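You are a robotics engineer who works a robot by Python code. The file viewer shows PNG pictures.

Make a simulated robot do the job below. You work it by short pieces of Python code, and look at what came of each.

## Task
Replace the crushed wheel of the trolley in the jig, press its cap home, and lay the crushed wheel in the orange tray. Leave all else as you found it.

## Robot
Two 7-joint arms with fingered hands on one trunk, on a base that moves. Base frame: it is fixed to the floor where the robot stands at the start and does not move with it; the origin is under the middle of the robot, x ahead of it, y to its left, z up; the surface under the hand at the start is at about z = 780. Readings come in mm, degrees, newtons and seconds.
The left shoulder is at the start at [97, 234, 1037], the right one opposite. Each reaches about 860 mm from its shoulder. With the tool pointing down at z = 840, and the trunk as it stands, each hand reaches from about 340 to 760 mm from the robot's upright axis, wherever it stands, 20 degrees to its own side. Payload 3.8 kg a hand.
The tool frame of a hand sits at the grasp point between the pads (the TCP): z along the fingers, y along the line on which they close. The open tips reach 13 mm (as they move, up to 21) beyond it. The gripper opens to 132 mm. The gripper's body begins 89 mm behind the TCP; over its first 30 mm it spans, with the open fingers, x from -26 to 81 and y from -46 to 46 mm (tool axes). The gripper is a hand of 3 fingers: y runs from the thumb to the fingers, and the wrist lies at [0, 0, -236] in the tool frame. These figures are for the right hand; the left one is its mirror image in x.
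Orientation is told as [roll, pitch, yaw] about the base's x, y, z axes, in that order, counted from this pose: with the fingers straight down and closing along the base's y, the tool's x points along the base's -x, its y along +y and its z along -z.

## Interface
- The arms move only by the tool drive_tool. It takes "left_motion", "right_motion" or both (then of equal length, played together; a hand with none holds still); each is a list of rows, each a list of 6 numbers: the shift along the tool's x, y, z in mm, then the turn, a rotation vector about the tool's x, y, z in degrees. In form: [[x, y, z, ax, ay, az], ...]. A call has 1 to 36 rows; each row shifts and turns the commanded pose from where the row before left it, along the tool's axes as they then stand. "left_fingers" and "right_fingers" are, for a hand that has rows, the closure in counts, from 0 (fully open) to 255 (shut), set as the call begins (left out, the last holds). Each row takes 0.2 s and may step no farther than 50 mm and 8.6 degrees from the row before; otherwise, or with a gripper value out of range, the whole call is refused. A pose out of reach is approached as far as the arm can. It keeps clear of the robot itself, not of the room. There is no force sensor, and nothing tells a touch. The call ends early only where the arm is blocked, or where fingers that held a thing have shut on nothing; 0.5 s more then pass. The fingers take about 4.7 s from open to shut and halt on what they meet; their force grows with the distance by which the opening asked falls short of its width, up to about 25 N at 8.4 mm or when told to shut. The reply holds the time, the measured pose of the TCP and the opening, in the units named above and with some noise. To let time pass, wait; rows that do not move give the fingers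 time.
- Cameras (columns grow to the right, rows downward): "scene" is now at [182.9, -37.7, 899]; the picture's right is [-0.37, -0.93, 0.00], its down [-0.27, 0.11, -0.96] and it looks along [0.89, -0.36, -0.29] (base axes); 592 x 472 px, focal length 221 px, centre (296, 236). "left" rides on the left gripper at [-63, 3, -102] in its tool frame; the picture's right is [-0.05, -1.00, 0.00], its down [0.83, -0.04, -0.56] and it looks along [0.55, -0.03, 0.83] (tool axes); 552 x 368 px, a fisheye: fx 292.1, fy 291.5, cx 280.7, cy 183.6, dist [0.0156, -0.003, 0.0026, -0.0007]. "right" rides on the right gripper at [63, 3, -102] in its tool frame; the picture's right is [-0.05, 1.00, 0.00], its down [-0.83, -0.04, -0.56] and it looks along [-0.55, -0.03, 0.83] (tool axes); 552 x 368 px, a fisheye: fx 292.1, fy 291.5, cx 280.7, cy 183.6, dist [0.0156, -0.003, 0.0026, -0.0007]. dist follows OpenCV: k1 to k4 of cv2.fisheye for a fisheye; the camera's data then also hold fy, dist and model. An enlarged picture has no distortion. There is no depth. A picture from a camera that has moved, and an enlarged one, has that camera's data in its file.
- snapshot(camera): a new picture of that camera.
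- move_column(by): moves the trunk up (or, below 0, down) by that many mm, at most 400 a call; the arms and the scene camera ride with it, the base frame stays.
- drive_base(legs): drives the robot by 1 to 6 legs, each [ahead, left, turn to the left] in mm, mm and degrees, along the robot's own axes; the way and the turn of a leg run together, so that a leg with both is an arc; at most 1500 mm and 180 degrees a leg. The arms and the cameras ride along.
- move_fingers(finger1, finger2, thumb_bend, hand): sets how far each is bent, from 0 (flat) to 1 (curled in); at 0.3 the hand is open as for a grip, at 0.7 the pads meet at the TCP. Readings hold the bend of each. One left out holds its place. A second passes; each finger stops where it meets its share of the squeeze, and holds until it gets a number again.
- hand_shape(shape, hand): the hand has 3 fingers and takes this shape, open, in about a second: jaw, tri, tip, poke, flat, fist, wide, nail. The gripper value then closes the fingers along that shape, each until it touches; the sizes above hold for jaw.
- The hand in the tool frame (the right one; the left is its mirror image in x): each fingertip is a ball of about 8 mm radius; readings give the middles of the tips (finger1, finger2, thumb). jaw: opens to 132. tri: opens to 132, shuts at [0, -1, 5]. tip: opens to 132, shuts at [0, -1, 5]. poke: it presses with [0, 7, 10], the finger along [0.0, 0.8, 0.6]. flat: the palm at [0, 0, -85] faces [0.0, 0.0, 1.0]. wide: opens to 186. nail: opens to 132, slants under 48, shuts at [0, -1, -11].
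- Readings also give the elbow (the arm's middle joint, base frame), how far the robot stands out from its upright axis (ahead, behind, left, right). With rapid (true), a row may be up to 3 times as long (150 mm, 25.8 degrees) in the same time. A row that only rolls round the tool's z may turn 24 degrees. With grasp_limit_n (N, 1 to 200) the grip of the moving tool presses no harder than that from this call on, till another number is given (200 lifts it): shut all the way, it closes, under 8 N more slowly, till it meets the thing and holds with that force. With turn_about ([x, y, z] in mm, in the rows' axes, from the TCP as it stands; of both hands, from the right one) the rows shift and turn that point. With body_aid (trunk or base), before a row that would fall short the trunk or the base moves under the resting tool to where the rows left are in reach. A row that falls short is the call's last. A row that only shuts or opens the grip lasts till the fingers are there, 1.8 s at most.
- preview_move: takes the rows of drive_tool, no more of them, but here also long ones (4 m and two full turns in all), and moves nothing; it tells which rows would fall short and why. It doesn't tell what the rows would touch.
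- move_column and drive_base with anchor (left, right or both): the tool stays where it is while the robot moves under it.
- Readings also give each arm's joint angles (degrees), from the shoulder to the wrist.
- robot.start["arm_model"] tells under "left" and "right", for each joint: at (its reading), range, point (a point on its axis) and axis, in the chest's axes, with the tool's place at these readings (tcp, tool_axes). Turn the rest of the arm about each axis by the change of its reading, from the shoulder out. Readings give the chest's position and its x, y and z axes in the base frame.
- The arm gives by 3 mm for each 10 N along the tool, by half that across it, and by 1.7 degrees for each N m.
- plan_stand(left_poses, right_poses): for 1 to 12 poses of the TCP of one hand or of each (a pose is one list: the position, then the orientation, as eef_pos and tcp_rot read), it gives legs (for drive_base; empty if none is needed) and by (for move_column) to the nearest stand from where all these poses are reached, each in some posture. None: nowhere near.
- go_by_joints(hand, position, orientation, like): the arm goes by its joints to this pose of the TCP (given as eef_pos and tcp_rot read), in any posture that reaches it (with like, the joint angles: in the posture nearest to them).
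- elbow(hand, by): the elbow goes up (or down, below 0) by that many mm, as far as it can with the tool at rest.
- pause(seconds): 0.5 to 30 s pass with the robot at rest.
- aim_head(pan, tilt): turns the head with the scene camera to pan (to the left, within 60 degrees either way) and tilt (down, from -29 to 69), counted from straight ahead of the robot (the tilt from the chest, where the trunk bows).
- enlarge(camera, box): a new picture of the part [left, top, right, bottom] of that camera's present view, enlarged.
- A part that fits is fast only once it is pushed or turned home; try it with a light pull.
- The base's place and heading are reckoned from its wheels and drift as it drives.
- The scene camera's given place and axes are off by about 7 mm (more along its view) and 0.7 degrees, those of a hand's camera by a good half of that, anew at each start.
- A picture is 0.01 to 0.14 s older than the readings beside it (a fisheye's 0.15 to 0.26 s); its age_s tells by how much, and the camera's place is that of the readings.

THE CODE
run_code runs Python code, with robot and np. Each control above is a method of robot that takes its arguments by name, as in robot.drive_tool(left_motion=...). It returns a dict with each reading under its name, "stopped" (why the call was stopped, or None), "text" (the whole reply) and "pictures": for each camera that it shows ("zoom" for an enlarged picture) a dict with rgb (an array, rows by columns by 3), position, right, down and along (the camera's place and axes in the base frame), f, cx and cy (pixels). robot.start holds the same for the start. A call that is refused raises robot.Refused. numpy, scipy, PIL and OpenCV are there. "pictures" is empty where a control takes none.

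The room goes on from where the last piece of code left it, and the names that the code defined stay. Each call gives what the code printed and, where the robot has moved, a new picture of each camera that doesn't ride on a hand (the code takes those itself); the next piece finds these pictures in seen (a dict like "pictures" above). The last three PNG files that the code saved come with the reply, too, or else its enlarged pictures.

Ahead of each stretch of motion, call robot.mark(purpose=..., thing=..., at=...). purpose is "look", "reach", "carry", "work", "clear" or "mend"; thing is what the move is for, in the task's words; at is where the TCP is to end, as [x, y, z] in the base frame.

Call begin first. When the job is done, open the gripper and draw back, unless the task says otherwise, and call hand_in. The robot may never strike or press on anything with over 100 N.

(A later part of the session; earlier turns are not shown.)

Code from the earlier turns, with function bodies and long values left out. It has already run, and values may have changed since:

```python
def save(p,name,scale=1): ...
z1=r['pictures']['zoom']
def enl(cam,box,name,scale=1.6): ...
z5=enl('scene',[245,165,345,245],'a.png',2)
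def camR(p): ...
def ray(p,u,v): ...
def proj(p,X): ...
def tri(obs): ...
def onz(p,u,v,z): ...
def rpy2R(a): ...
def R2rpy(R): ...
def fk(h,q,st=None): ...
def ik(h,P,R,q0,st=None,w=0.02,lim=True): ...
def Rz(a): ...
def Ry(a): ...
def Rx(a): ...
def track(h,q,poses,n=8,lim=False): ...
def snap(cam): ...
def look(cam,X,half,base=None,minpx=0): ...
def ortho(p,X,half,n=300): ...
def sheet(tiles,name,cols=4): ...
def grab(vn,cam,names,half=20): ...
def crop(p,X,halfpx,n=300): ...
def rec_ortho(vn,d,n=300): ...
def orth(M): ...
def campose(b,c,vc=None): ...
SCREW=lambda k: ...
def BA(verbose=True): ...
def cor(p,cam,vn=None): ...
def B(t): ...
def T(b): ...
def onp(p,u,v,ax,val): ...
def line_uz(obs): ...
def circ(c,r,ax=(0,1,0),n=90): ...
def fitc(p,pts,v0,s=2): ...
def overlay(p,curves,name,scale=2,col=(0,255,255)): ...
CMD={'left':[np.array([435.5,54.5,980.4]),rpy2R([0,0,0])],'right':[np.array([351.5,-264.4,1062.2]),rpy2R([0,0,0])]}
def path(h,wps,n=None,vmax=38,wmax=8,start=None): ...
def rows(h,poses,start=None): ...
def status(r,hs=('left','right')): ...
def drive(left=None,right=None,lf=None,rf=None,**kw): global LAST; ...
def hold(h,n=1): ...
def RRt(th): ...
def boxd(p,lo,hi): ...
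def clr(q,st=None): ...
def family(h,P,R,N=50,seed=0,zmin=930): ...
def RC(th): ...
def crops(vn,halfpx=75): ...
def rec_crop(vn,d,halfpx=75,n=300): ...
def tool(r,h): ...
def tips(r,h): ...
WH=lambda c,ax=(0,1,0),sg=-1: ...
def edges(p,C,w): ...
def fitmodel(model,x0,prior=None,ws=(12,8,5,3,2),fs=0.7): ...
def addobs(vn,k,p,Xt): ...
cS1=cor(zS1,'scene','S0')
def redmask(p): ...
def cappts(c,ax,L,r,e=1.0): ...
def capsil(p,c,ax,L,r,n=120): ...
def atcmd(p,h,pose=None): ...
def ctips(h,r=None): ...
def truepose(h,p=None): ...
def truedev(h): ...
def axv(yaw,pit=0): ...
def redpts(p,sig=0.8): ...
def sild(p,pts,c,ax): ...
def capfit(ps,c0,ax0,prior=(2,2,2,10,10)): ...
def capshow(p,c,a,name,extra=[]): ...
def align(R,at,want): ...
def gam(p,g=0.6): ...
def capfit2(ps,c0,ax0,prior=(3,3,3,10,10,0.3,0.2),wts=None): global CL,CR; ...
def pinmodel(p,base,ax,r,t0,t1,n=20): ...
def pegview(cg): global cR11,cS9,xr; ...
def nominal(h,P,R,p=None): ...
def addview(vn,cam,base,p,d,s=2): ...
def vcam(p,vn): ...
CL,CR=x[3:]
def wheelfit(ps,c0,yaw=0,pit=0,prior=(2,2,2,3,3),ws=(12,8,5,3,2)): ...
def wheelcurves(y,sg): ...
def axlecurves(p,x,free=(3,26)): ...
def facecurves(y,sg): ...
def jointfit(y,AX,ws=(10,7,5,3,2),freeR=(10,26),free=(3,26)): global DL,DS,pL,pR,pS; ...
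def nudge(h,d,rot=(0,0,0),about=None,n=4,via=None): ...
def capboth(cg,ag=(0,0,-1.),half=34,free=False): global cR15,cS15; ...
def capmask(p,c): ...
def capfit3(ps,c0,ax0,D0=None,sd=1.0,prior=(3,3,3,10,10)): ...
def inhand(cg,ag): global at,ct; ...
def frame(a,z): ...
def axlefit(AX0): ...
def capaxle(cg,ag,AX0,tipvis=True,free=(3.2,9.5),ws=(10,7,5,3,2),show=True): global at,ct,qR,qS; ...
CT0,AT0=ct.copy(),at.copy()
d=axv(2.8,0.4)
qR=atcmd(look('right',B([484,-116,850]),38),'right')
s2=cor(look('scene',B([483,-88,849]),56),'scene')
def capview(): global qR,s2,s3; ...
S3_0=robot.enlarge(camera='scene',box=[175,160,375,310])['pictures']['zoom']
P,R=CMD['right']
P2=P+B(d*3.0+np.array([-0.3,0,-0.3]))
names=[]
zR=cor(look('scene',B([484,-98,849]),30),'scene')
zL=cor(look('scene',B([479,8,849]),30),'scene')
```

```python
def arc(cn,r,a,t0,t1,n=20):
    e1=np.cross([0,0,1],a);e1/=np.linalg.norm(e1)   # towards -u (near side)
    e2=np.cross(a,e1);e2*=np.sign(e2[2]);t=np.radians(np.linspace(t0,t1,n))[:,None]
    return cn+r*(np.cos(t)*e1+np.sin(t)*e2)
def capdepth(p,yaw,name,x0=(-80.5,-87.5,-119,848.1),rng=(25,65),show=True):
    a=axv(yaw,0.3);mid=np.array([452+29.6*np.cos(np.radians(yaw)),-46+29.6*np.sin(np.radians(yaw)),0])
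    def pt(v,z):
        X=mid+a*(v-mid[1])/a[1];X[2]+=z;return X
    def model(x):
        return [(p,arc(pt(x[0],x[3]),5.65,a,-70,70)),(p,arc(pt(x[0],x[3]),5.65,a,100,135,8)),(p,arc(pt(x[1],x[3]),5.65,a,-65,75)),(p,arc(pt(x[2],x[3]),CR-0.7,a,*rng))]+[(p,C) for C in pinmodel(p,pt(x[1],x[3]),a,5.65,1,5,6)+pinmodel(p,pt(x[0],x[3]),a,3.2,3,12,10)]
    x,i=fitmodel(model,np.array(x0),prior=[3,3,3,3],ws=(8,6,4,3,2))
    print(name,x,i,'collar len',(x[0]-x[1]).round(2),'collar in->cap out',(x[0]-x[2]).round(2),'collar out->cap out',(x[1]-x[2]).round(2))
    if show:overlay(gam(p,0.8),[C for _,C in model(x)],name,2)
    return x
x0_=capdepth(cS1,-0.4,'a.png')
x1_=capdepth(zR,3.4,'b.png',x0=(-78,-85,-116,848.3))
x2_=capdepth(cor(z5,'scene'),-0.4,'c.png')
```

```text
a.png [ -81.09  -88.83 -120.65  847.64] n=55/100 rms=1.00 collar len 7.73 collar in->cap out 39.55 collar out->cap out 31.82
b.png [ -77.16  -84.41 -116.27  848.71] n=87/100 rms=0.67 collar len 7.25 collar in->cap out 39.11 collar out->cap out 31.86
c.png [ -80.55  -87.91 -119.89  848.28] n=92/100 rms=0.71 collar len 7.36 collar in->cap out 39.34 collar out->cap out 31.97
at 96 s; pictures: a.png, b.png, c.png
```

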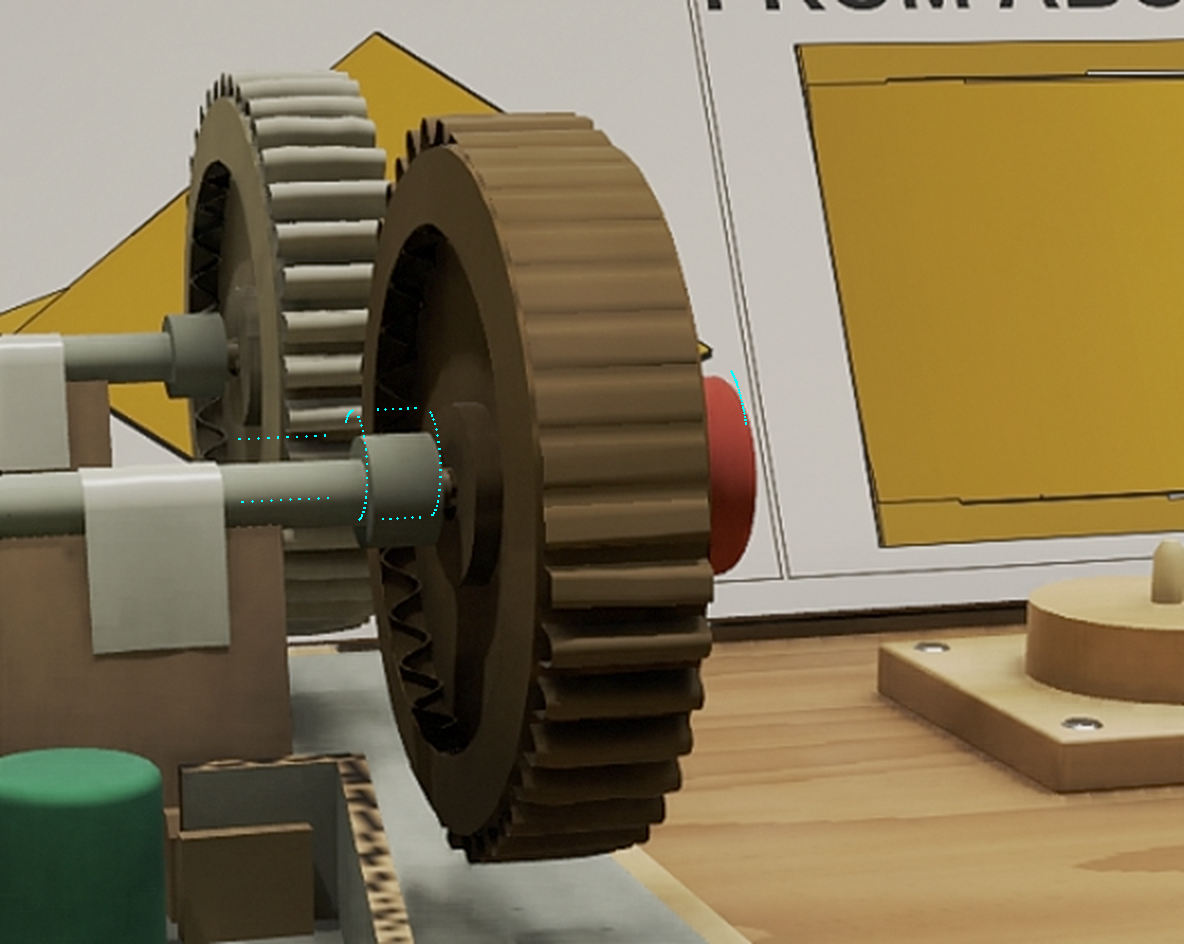

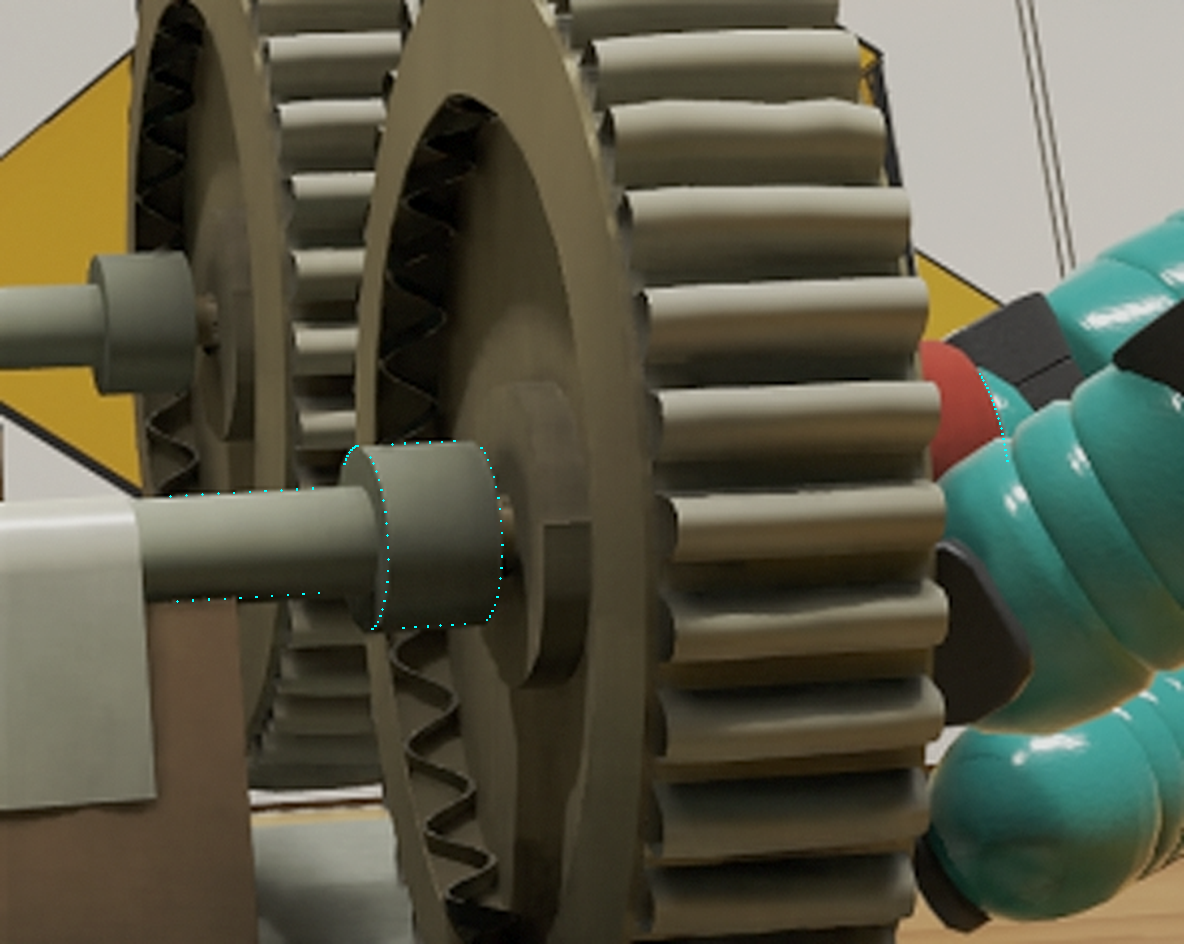

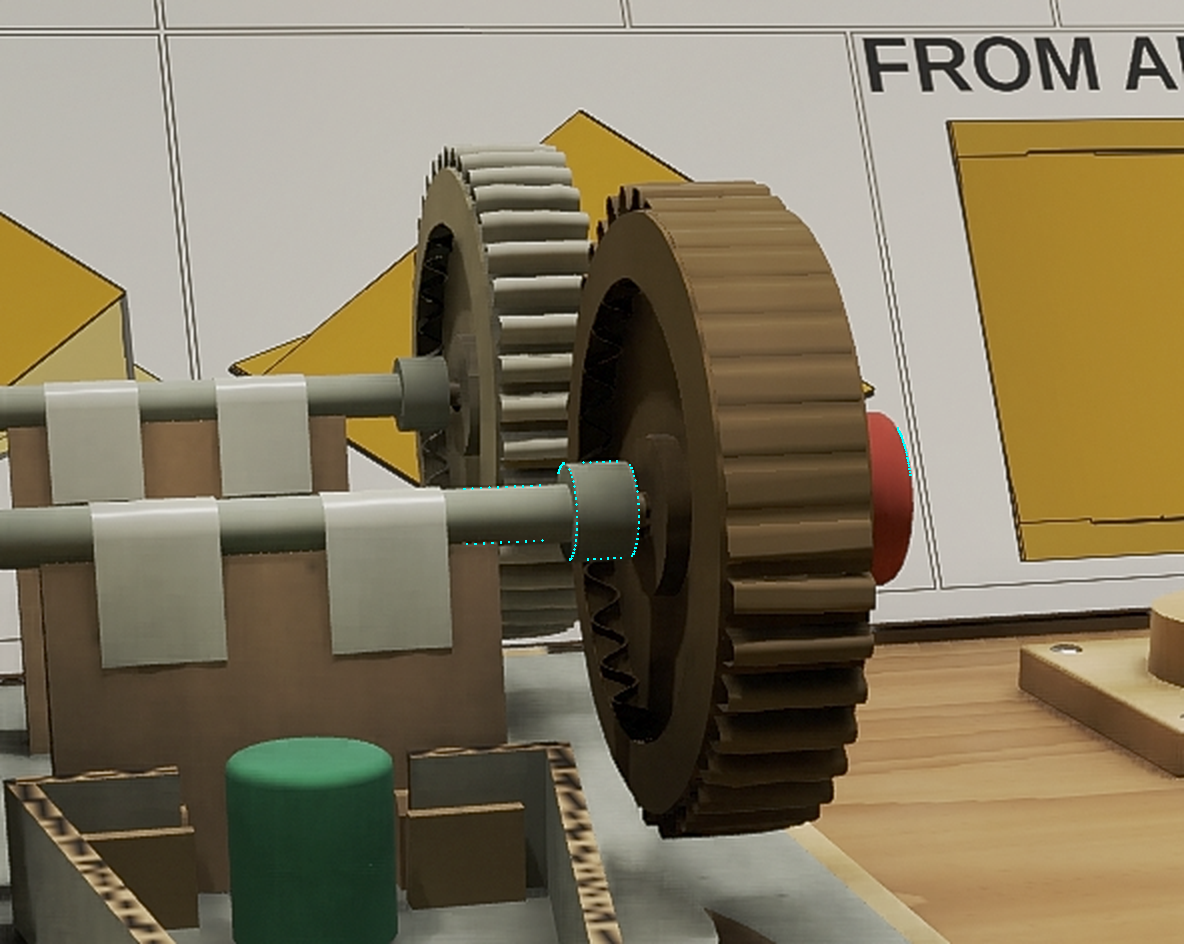

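```python
P,R=CMD['right'];P2=P+B(d*2.0+np.array([-0.4,0,-0.3]))
robot.mark(purpose='work',thing='cap',at=list(map(float,P2)))
r=drive(right=[(P+(P2-P)*k,R) for k in (0.5,1)])
capview()
zR=cor(look('scene',B([484,-98,849]),30),'scene')
x1_=capdepth(zR,3.6,'b.png',x0=x1_+np.array([0.4,0.4,0.4,0]))
```

```text
t 96.7 stopped None chest [50.0, -0.2, 1030.4] [-1.1, 1.9, 0.2]
right T [ 484.29 -124.37  844.  ] dev [ 0.17 -3.16  2.01] rot dev [-0.13 -0.28 -0.13] w 18.3 [[12.4, 14.3, 8.7], [-12.2, 23.4, 4.4], [0.1, -16.5, 6.6]] [0.65, 0.61, 0.68] 
   q [78.5, 98.2, -64.9, 113.8, 161.5, -42.2, 20.6] elbow T [ 273.17 -507.52 1060.9 ]
cap cmd [ 484.23 -105.94  845.51]
b.png [ -76.61  -83.81 -115.51  848.84] n=83/100 rms=0.66 collar len 7.2 collar in->cap out 38.9 collar out->cap out 31.69
at 97 s; pictures: scene, a.png, c.png, b.png
```

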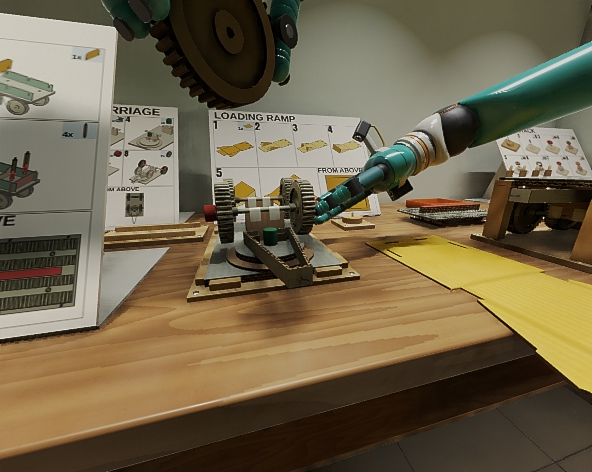

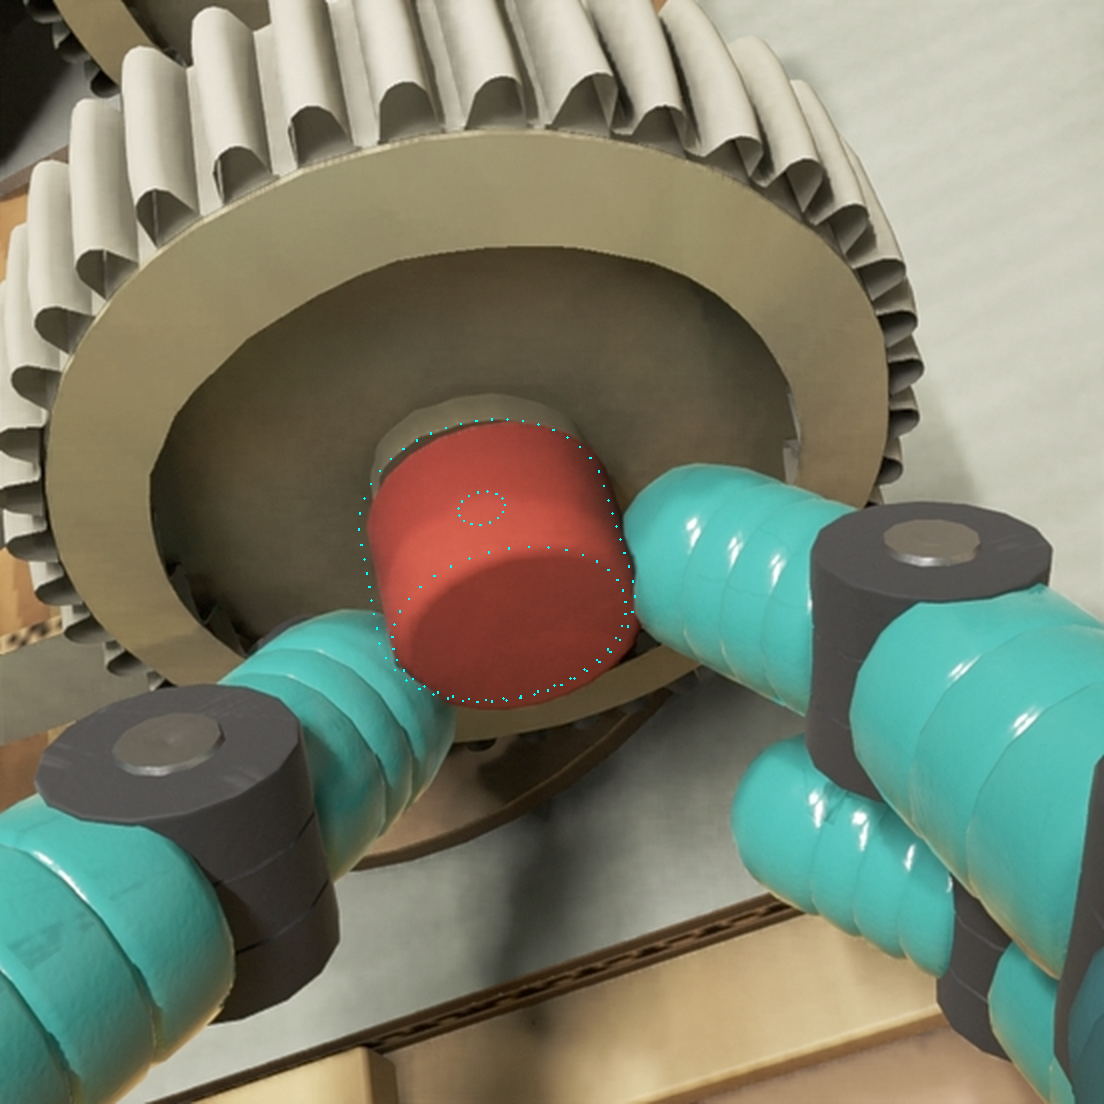

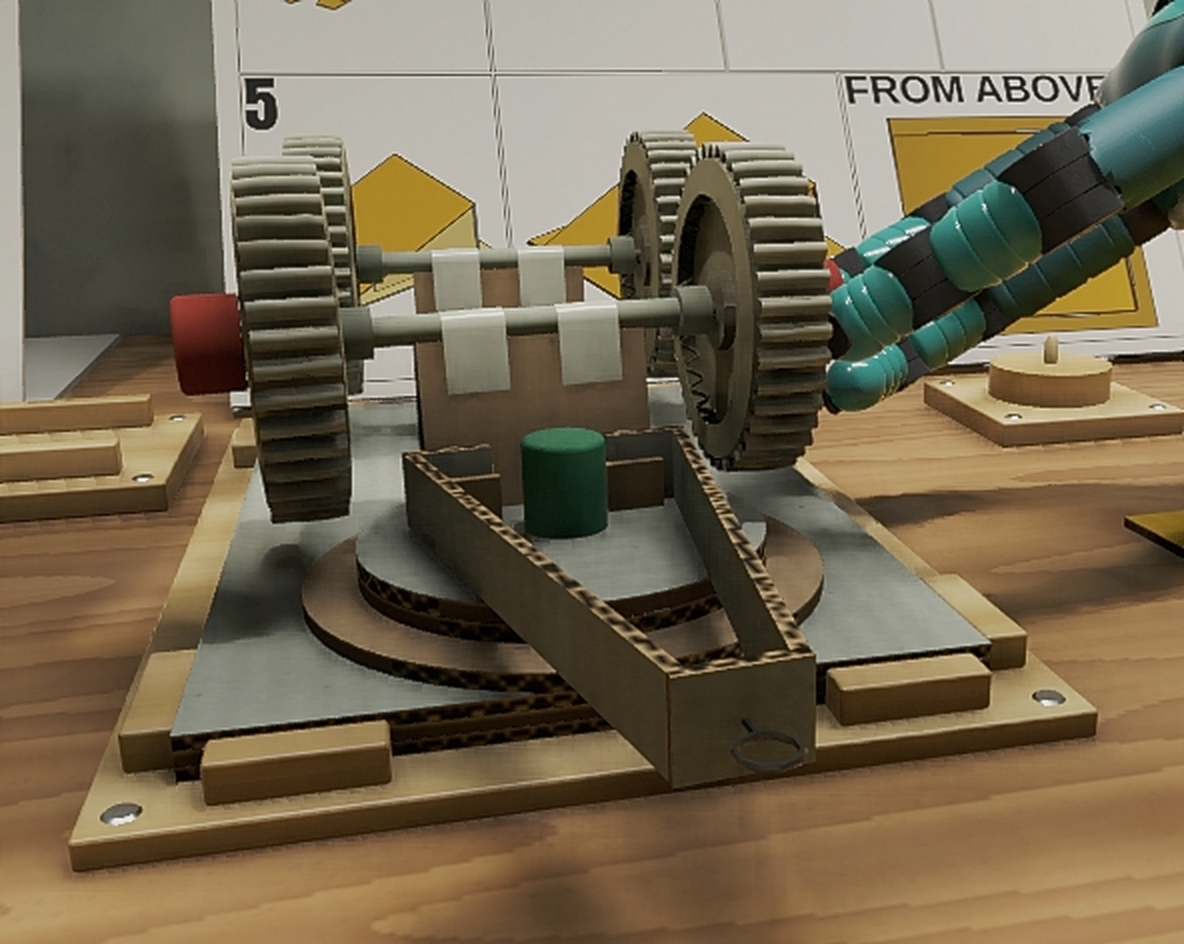

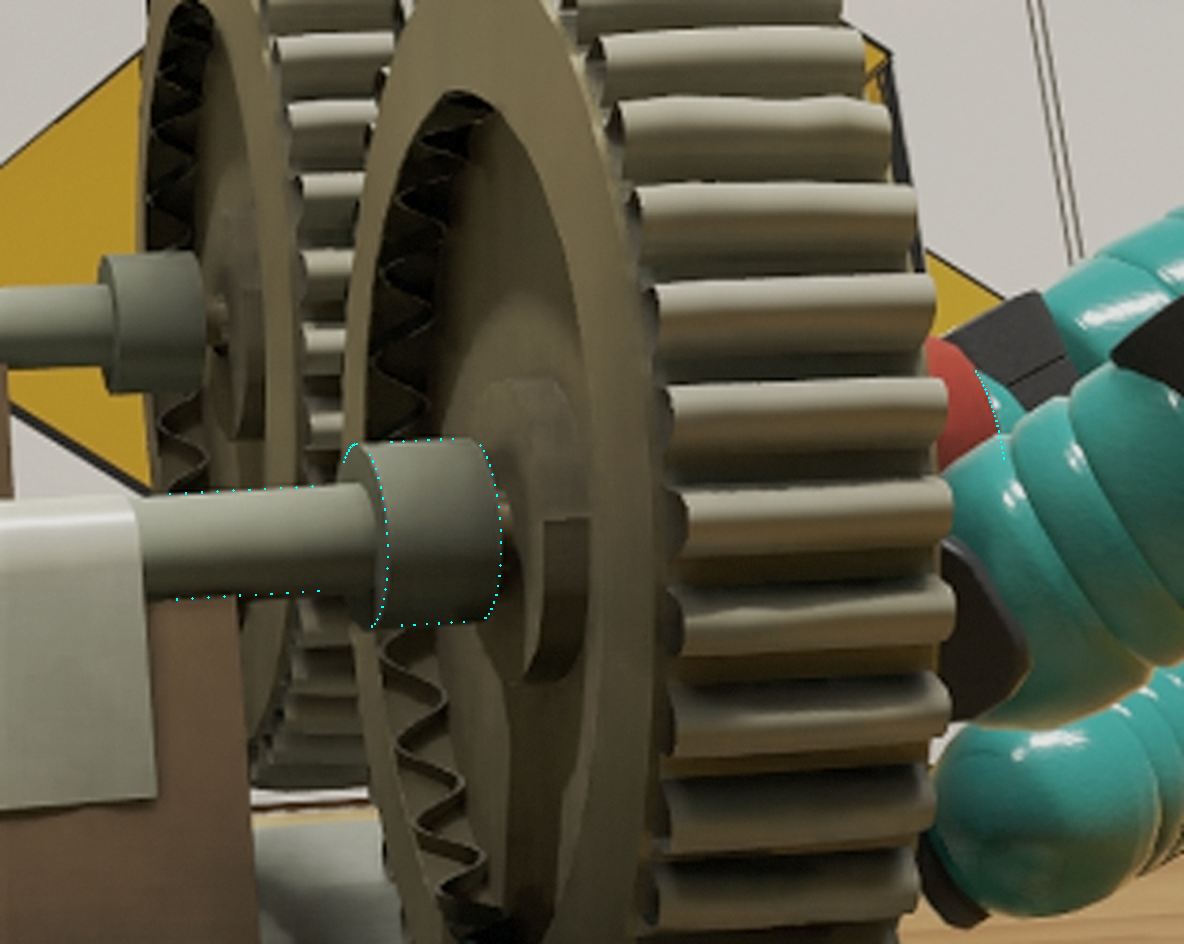

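```python
Q_3,S2_3,S3_3=qR,s2,s3
P,R=CMD['right'];P2=B([482.6,-113.6,846.2])-R@CT0
robot.mark(purpose='work',thing='cap',at=list(map(float,P2)))
r=drive(right=[(P+(P2-P)*k,R) for k in (0.25,0.5,0.72,0.88,1)])
capview()
zR=cor(look('scene',B([484,-98,849]),30),'scene')
x1_=capdepth(zR,0.3,'b.png',x0=(-80.5,-87.8,-119.8,848.3))
```

```text
t 98.1 stopped None chest [50.7, -0.3, 1031.0] [-1.1, 2.0, 0.2]
right T [ 482.73 -129.51  844.1 ] dev [ 0.24 -0.65  1.42] rot dev [-0.17 -0.17 -0.04] w 18.2 [[11.8, 12.3, 12.0], [-12.2, 23.4, 4.4], [-0.4, -19.0, 8.6]] [0.65, 0.61, 0.68] 
   q [77.8, 98.9, -64.6, 113.8, 162.3, -42.9, 19.6] elbow T [ 273.13 -510.35 1061.4 ]
cap cmd [ 482.6 -113.6  846.2]
b.png [ -80.06  -88.   -120.7   848.58] n=53/100 rms=0.75 collar len 7.95 collar in->cap out 40.64 collar out->cap out 32.7
at 98 s; pictures: scene, a.png, c.png, b.png
```

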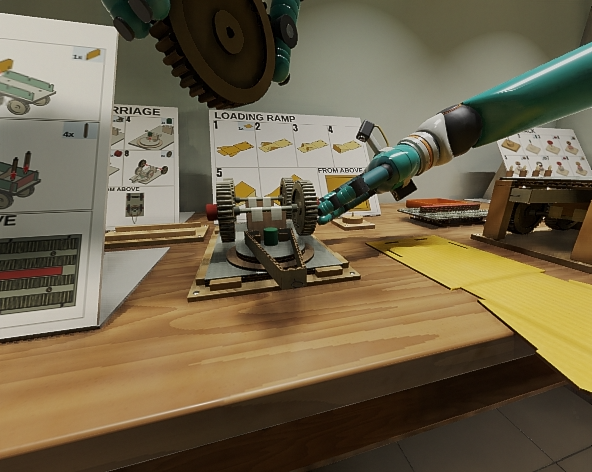

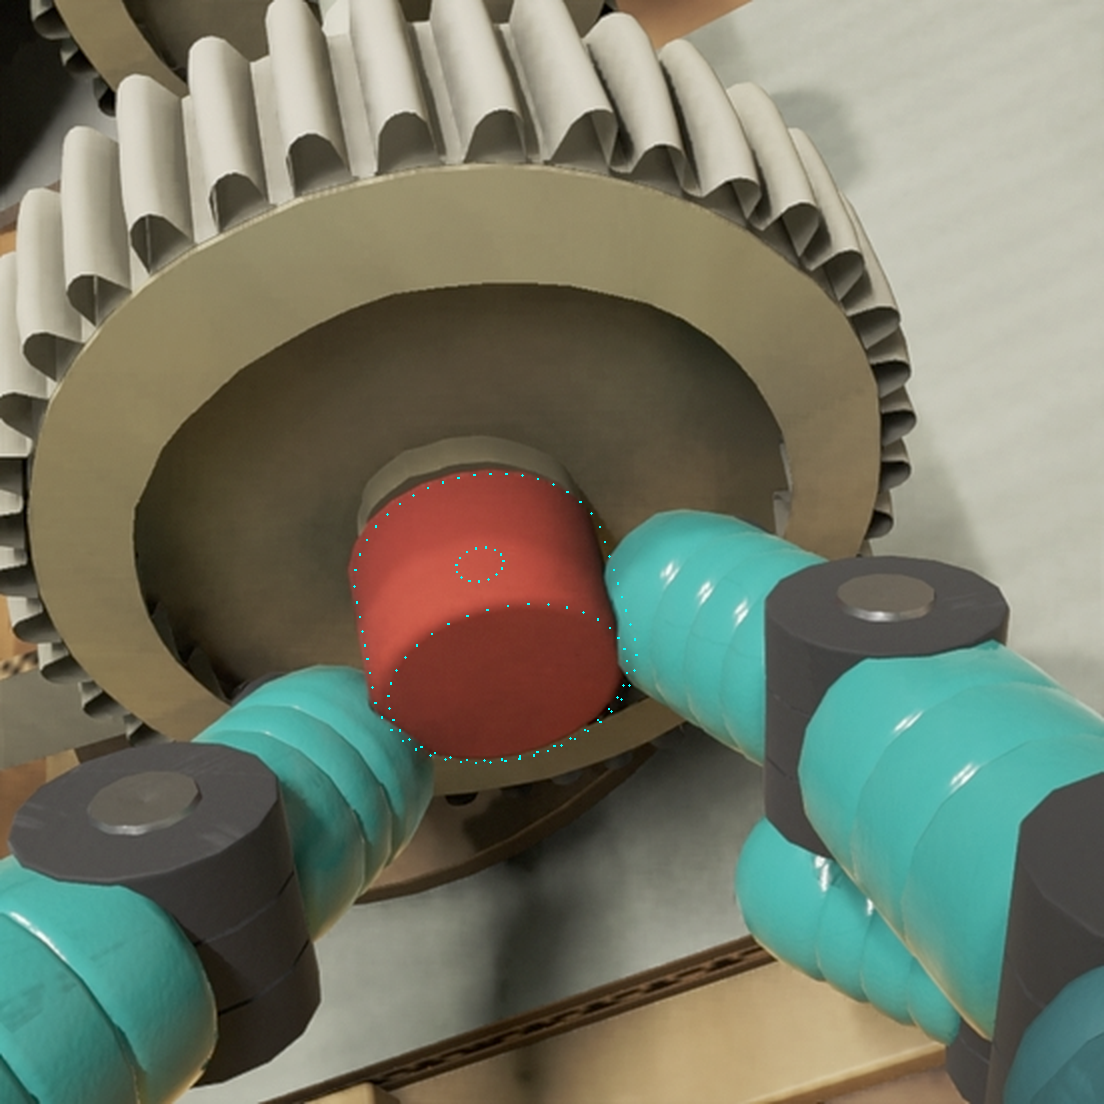

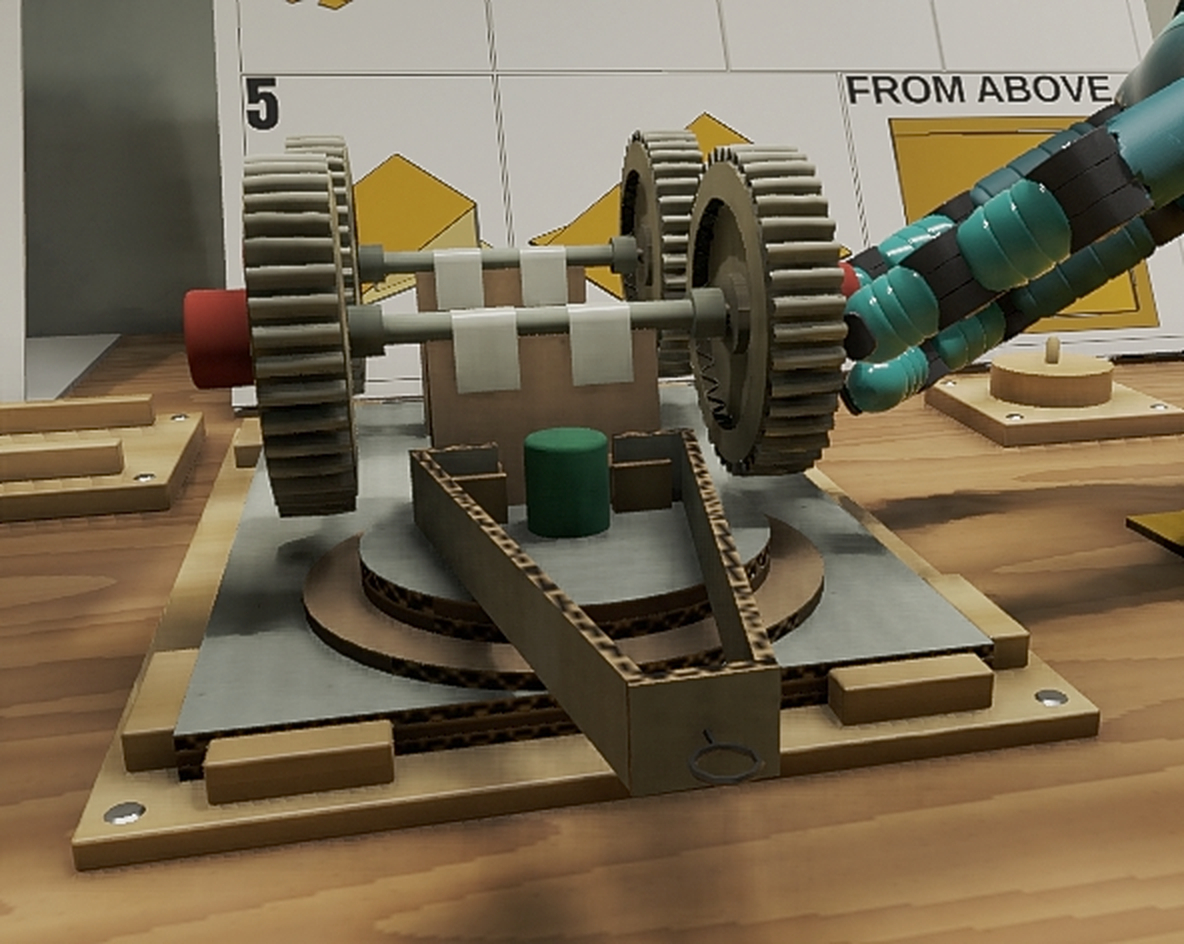

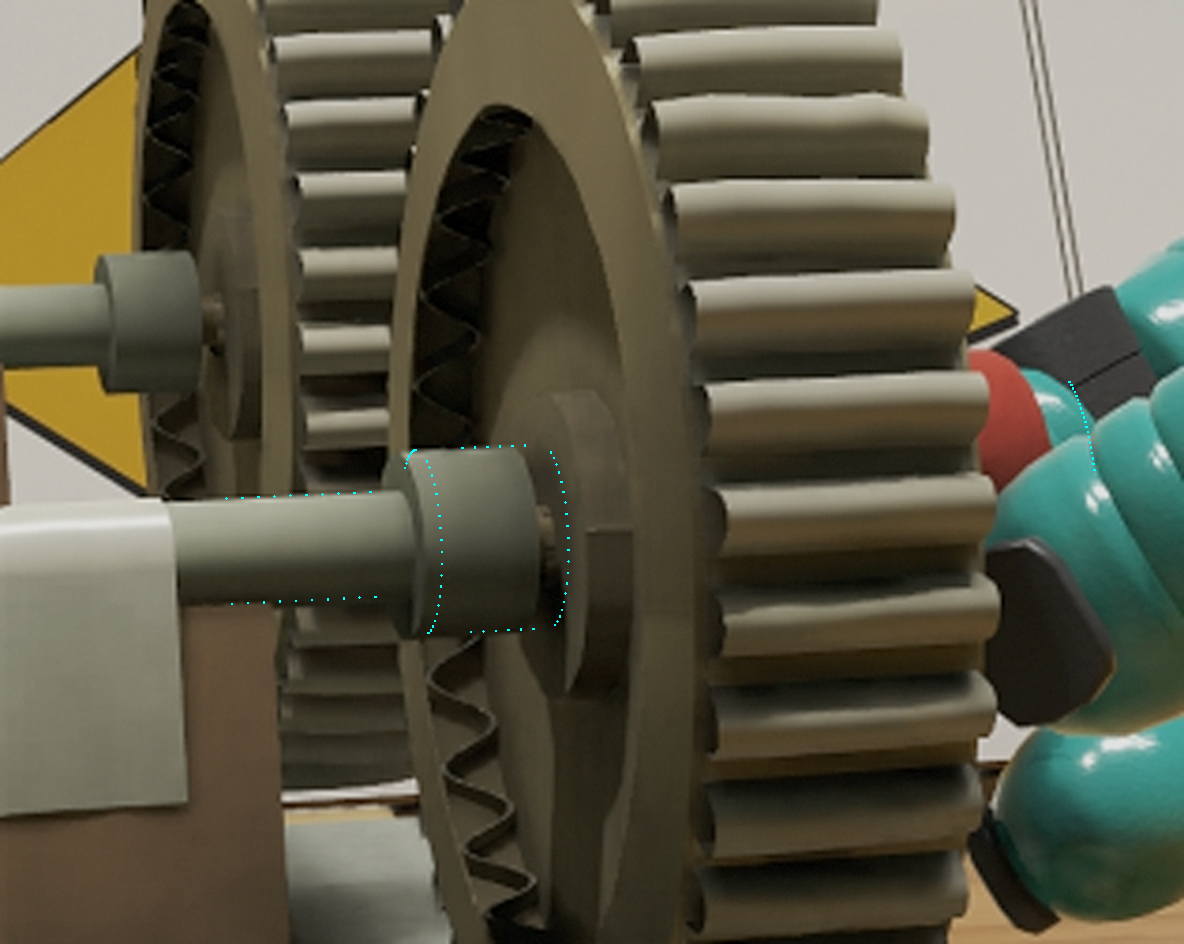

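```python
import cv2
def shift_(pa,pb,box):
    x0,y0,x1,y1=box
    A=cv2.cvtColor(pa['rgb'],cv2.COLOR_RGB2GRAY).astype(np.float32);Bm=cv2.cvtColor(pb['rgb'],cv2.COLOR_RGB2GRAY).astype(np.float32)
    m=26;t=A[y0:y1,x0:x1];ys,xs=max(0,y0-m),max(0,x0-m);res=cv2.matchTemplate(Bm[ys:y1+m,xs:x1+m],t,cv2.TM_CCOEFF_NORMED);_,mx,_,(j,i)=cv2.minMaxLoc(res)
    W=np.array([[1,0,xs+j],[0,1,ys+i]],np.float32)
    try:_,W=cv2.findTransformECC(t,Bm,W,cv2.MOTION_TRANSLATION,(3,100,1e-6))
    except Exception as e:pass
    return np.array([W[0,2]-x0,W[1,2]-y0]).round(2)
S3_4=s3
for n in ['S3_1','S3_2','S3_3','S3_4']:
    p=globals()[n];print(n,'jig',shift_(S3_0,p,(30,390,110,440)),'text',shift_(S3_0,p,(420,30,540,56)),'green',shift_(S3_0,p,(258,210,308,272)),'deck',shift_(S3_0,p,(148,285,175,325)),'rear axle',shift_(S3_0,p,(180,120,300,146)),'bar',shift_(S3_0,p,(320,335,402,385)))
x1_=capdepth(zR,1.0,'b.png',x0=(-78.6,-85.9,-117.9,848.5))
save(gam(z1,0.8),'a.png',2)
for p in (cor(z1,'scene'),cor(S3_4,'scene')):print(p['position'],p['along'],p['cx'],p['cy'])
```

```text
S3_1 jig [-0.37  0.08] text [-0.08 -0.1 ] green [-0.21 -0.31] deck [-0.32 -0.02] rear axle [-0.43 -0.09] bar [ 2.14 -0.56]
S3_2 jig [-1.16  0.26] text [-0.4  -0.17] green [-0.87 -0.31] deck [-1.3   0.23] rear axle [-0.85 -0.04] bar [ 5.44 -0.94]
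S3_3 jig [-1.67  0.37] text [-0.51 -0.25] green [-1.12 -0.29] deck [-1.46  0.7 ] rear axle [-1.11 -0.04] bar [11.28 -1.48]
S3_4 jig [-0.07  0.04] text [ 0.15 -0.19] green [ 0.01 -0.13] deck [-0.81  0.16] rear axle [-0.17 -0.13] bar [-6.81  2.34]
b.png [ -78.9   -86.27 -118.24  848.52] n=78/100 rms=0.62 collar len 7.37 collar in->cap out 39.34 collar out->cap out 31.97
[181.94 -35.16 902.02] [ 0.89 -0.35 -0.3 ] 343.2 253.7
[181.94 -35.26 902.02] [ 0.89 -0.35 -0.3 ] 358.2 239.0
at 98 s; pictures: b.png, a.png
```

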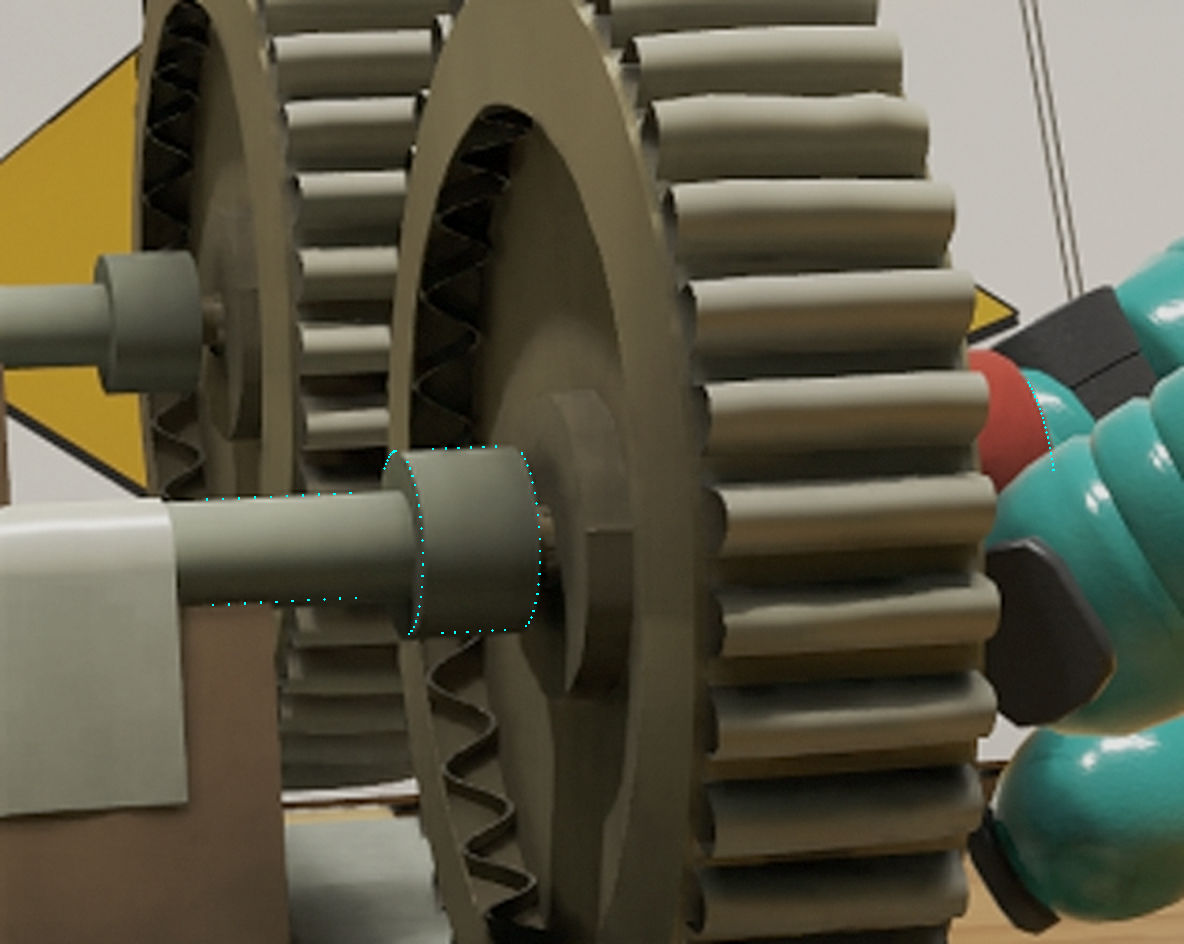

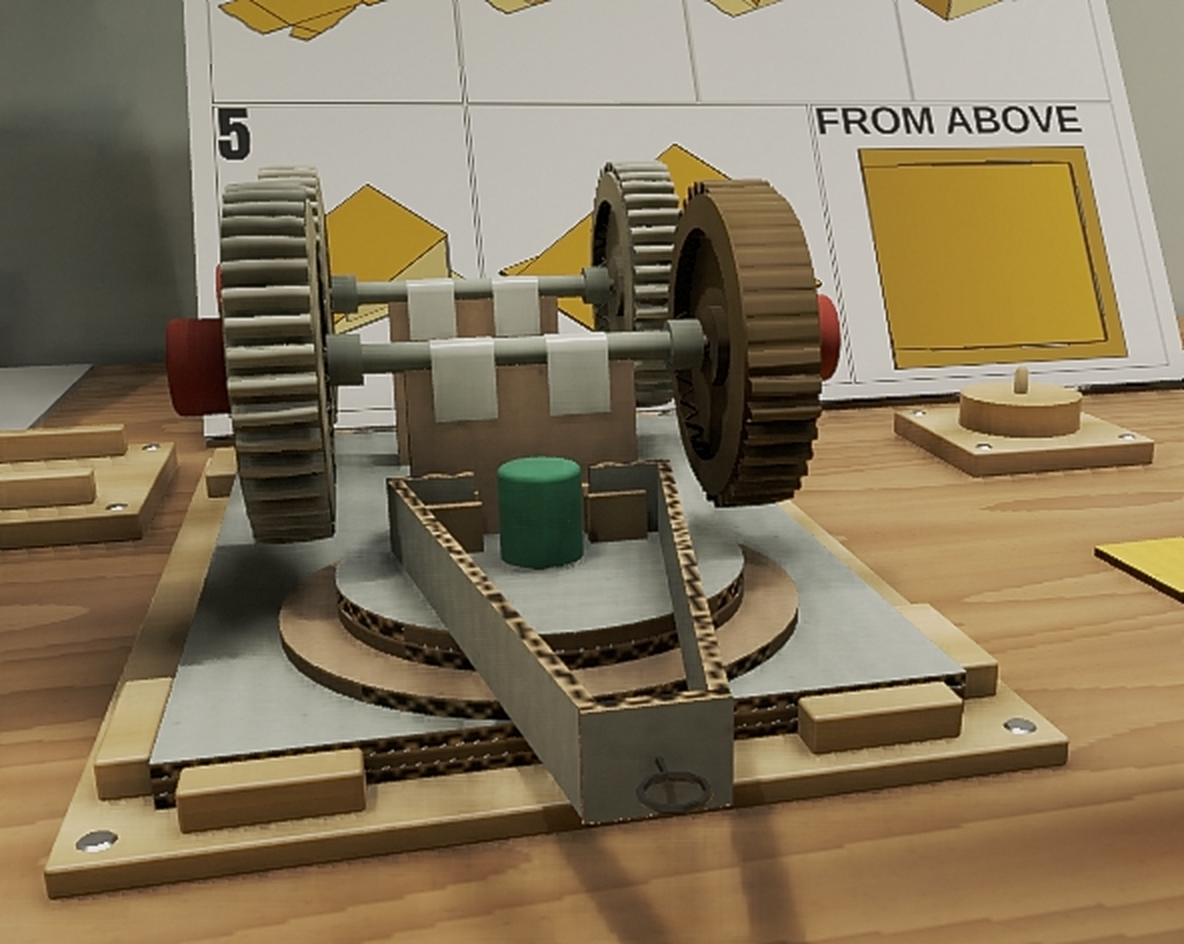

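```python
P,R=CMD['right'];P2=P+B([0.3,-1.6,0.0])
robot.mark(purpose='work',thing='cap',at=list(map(float,P2)))
r=drive(right=[(P+(P2-P)*k,R) for k in (0.5,1)])
Q_4=qR
capview();S3_5=s3
for n in ['S3_5']:
    p=globals()[n];print(n,'jig',shift_(S3_0,p,(30,390,110,440)),'text',shift_(S3_0,p,(420,30,540,56)),'green',shift_(S3_0,p,(258,210,308,272)),'deck',shift_(S3_0,p,(148,285,175,325)),'rear axle',shift_(S3_0,p,(180,120,300,146)),'bar',shift_(S3_0,p,(320,335,402,385)))
zR=cor(look('scene',B([484,-98,849]),30),'scene')
x1_=capdepth(zR,0.8,'b.png',x0=x1_-np.array([0.5,0.5,0.7,0]))
```

```text
t 98.6 stopped None chest [50.7, -0.2, 1031.1] [-1.1, 2.0, 0.2]
right T [ 482.58 -130.64  843.  ] dev [-0.21 -0.17  0.32] rot dev [-0.17 -0.17 -0.04] w 18.2 [[11.5, 10.6, 11.6], [-12.2, 23.4, 4.4], [0.7, -20.7, 8.1]] [0.65, 0.61, 0.68] 
   q [77.5, 99.1, -64.6, 113.7, 162.5, -43.0, 19.2] elbow T [ 266.1  -510.55 1061.2 ]
cap cmd [ 482.9 -115.2  846.2]
S3_5 jig [0.18 0.05] text [ 0.14 -0.06] green [ 1.13 -0.17] deck [0.31 0.29] rear axle [0.18 0.03] bar [-5.46  1.73]
b.png [ -80.46  -87.71 -119.69  848.24] n=85/100 rms=0.66 collar len 7.24 collar in->cap out 39.22 collar out->cap out 31.98
at 99 s; pictures: scene, a.png, c.png, b.png
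```

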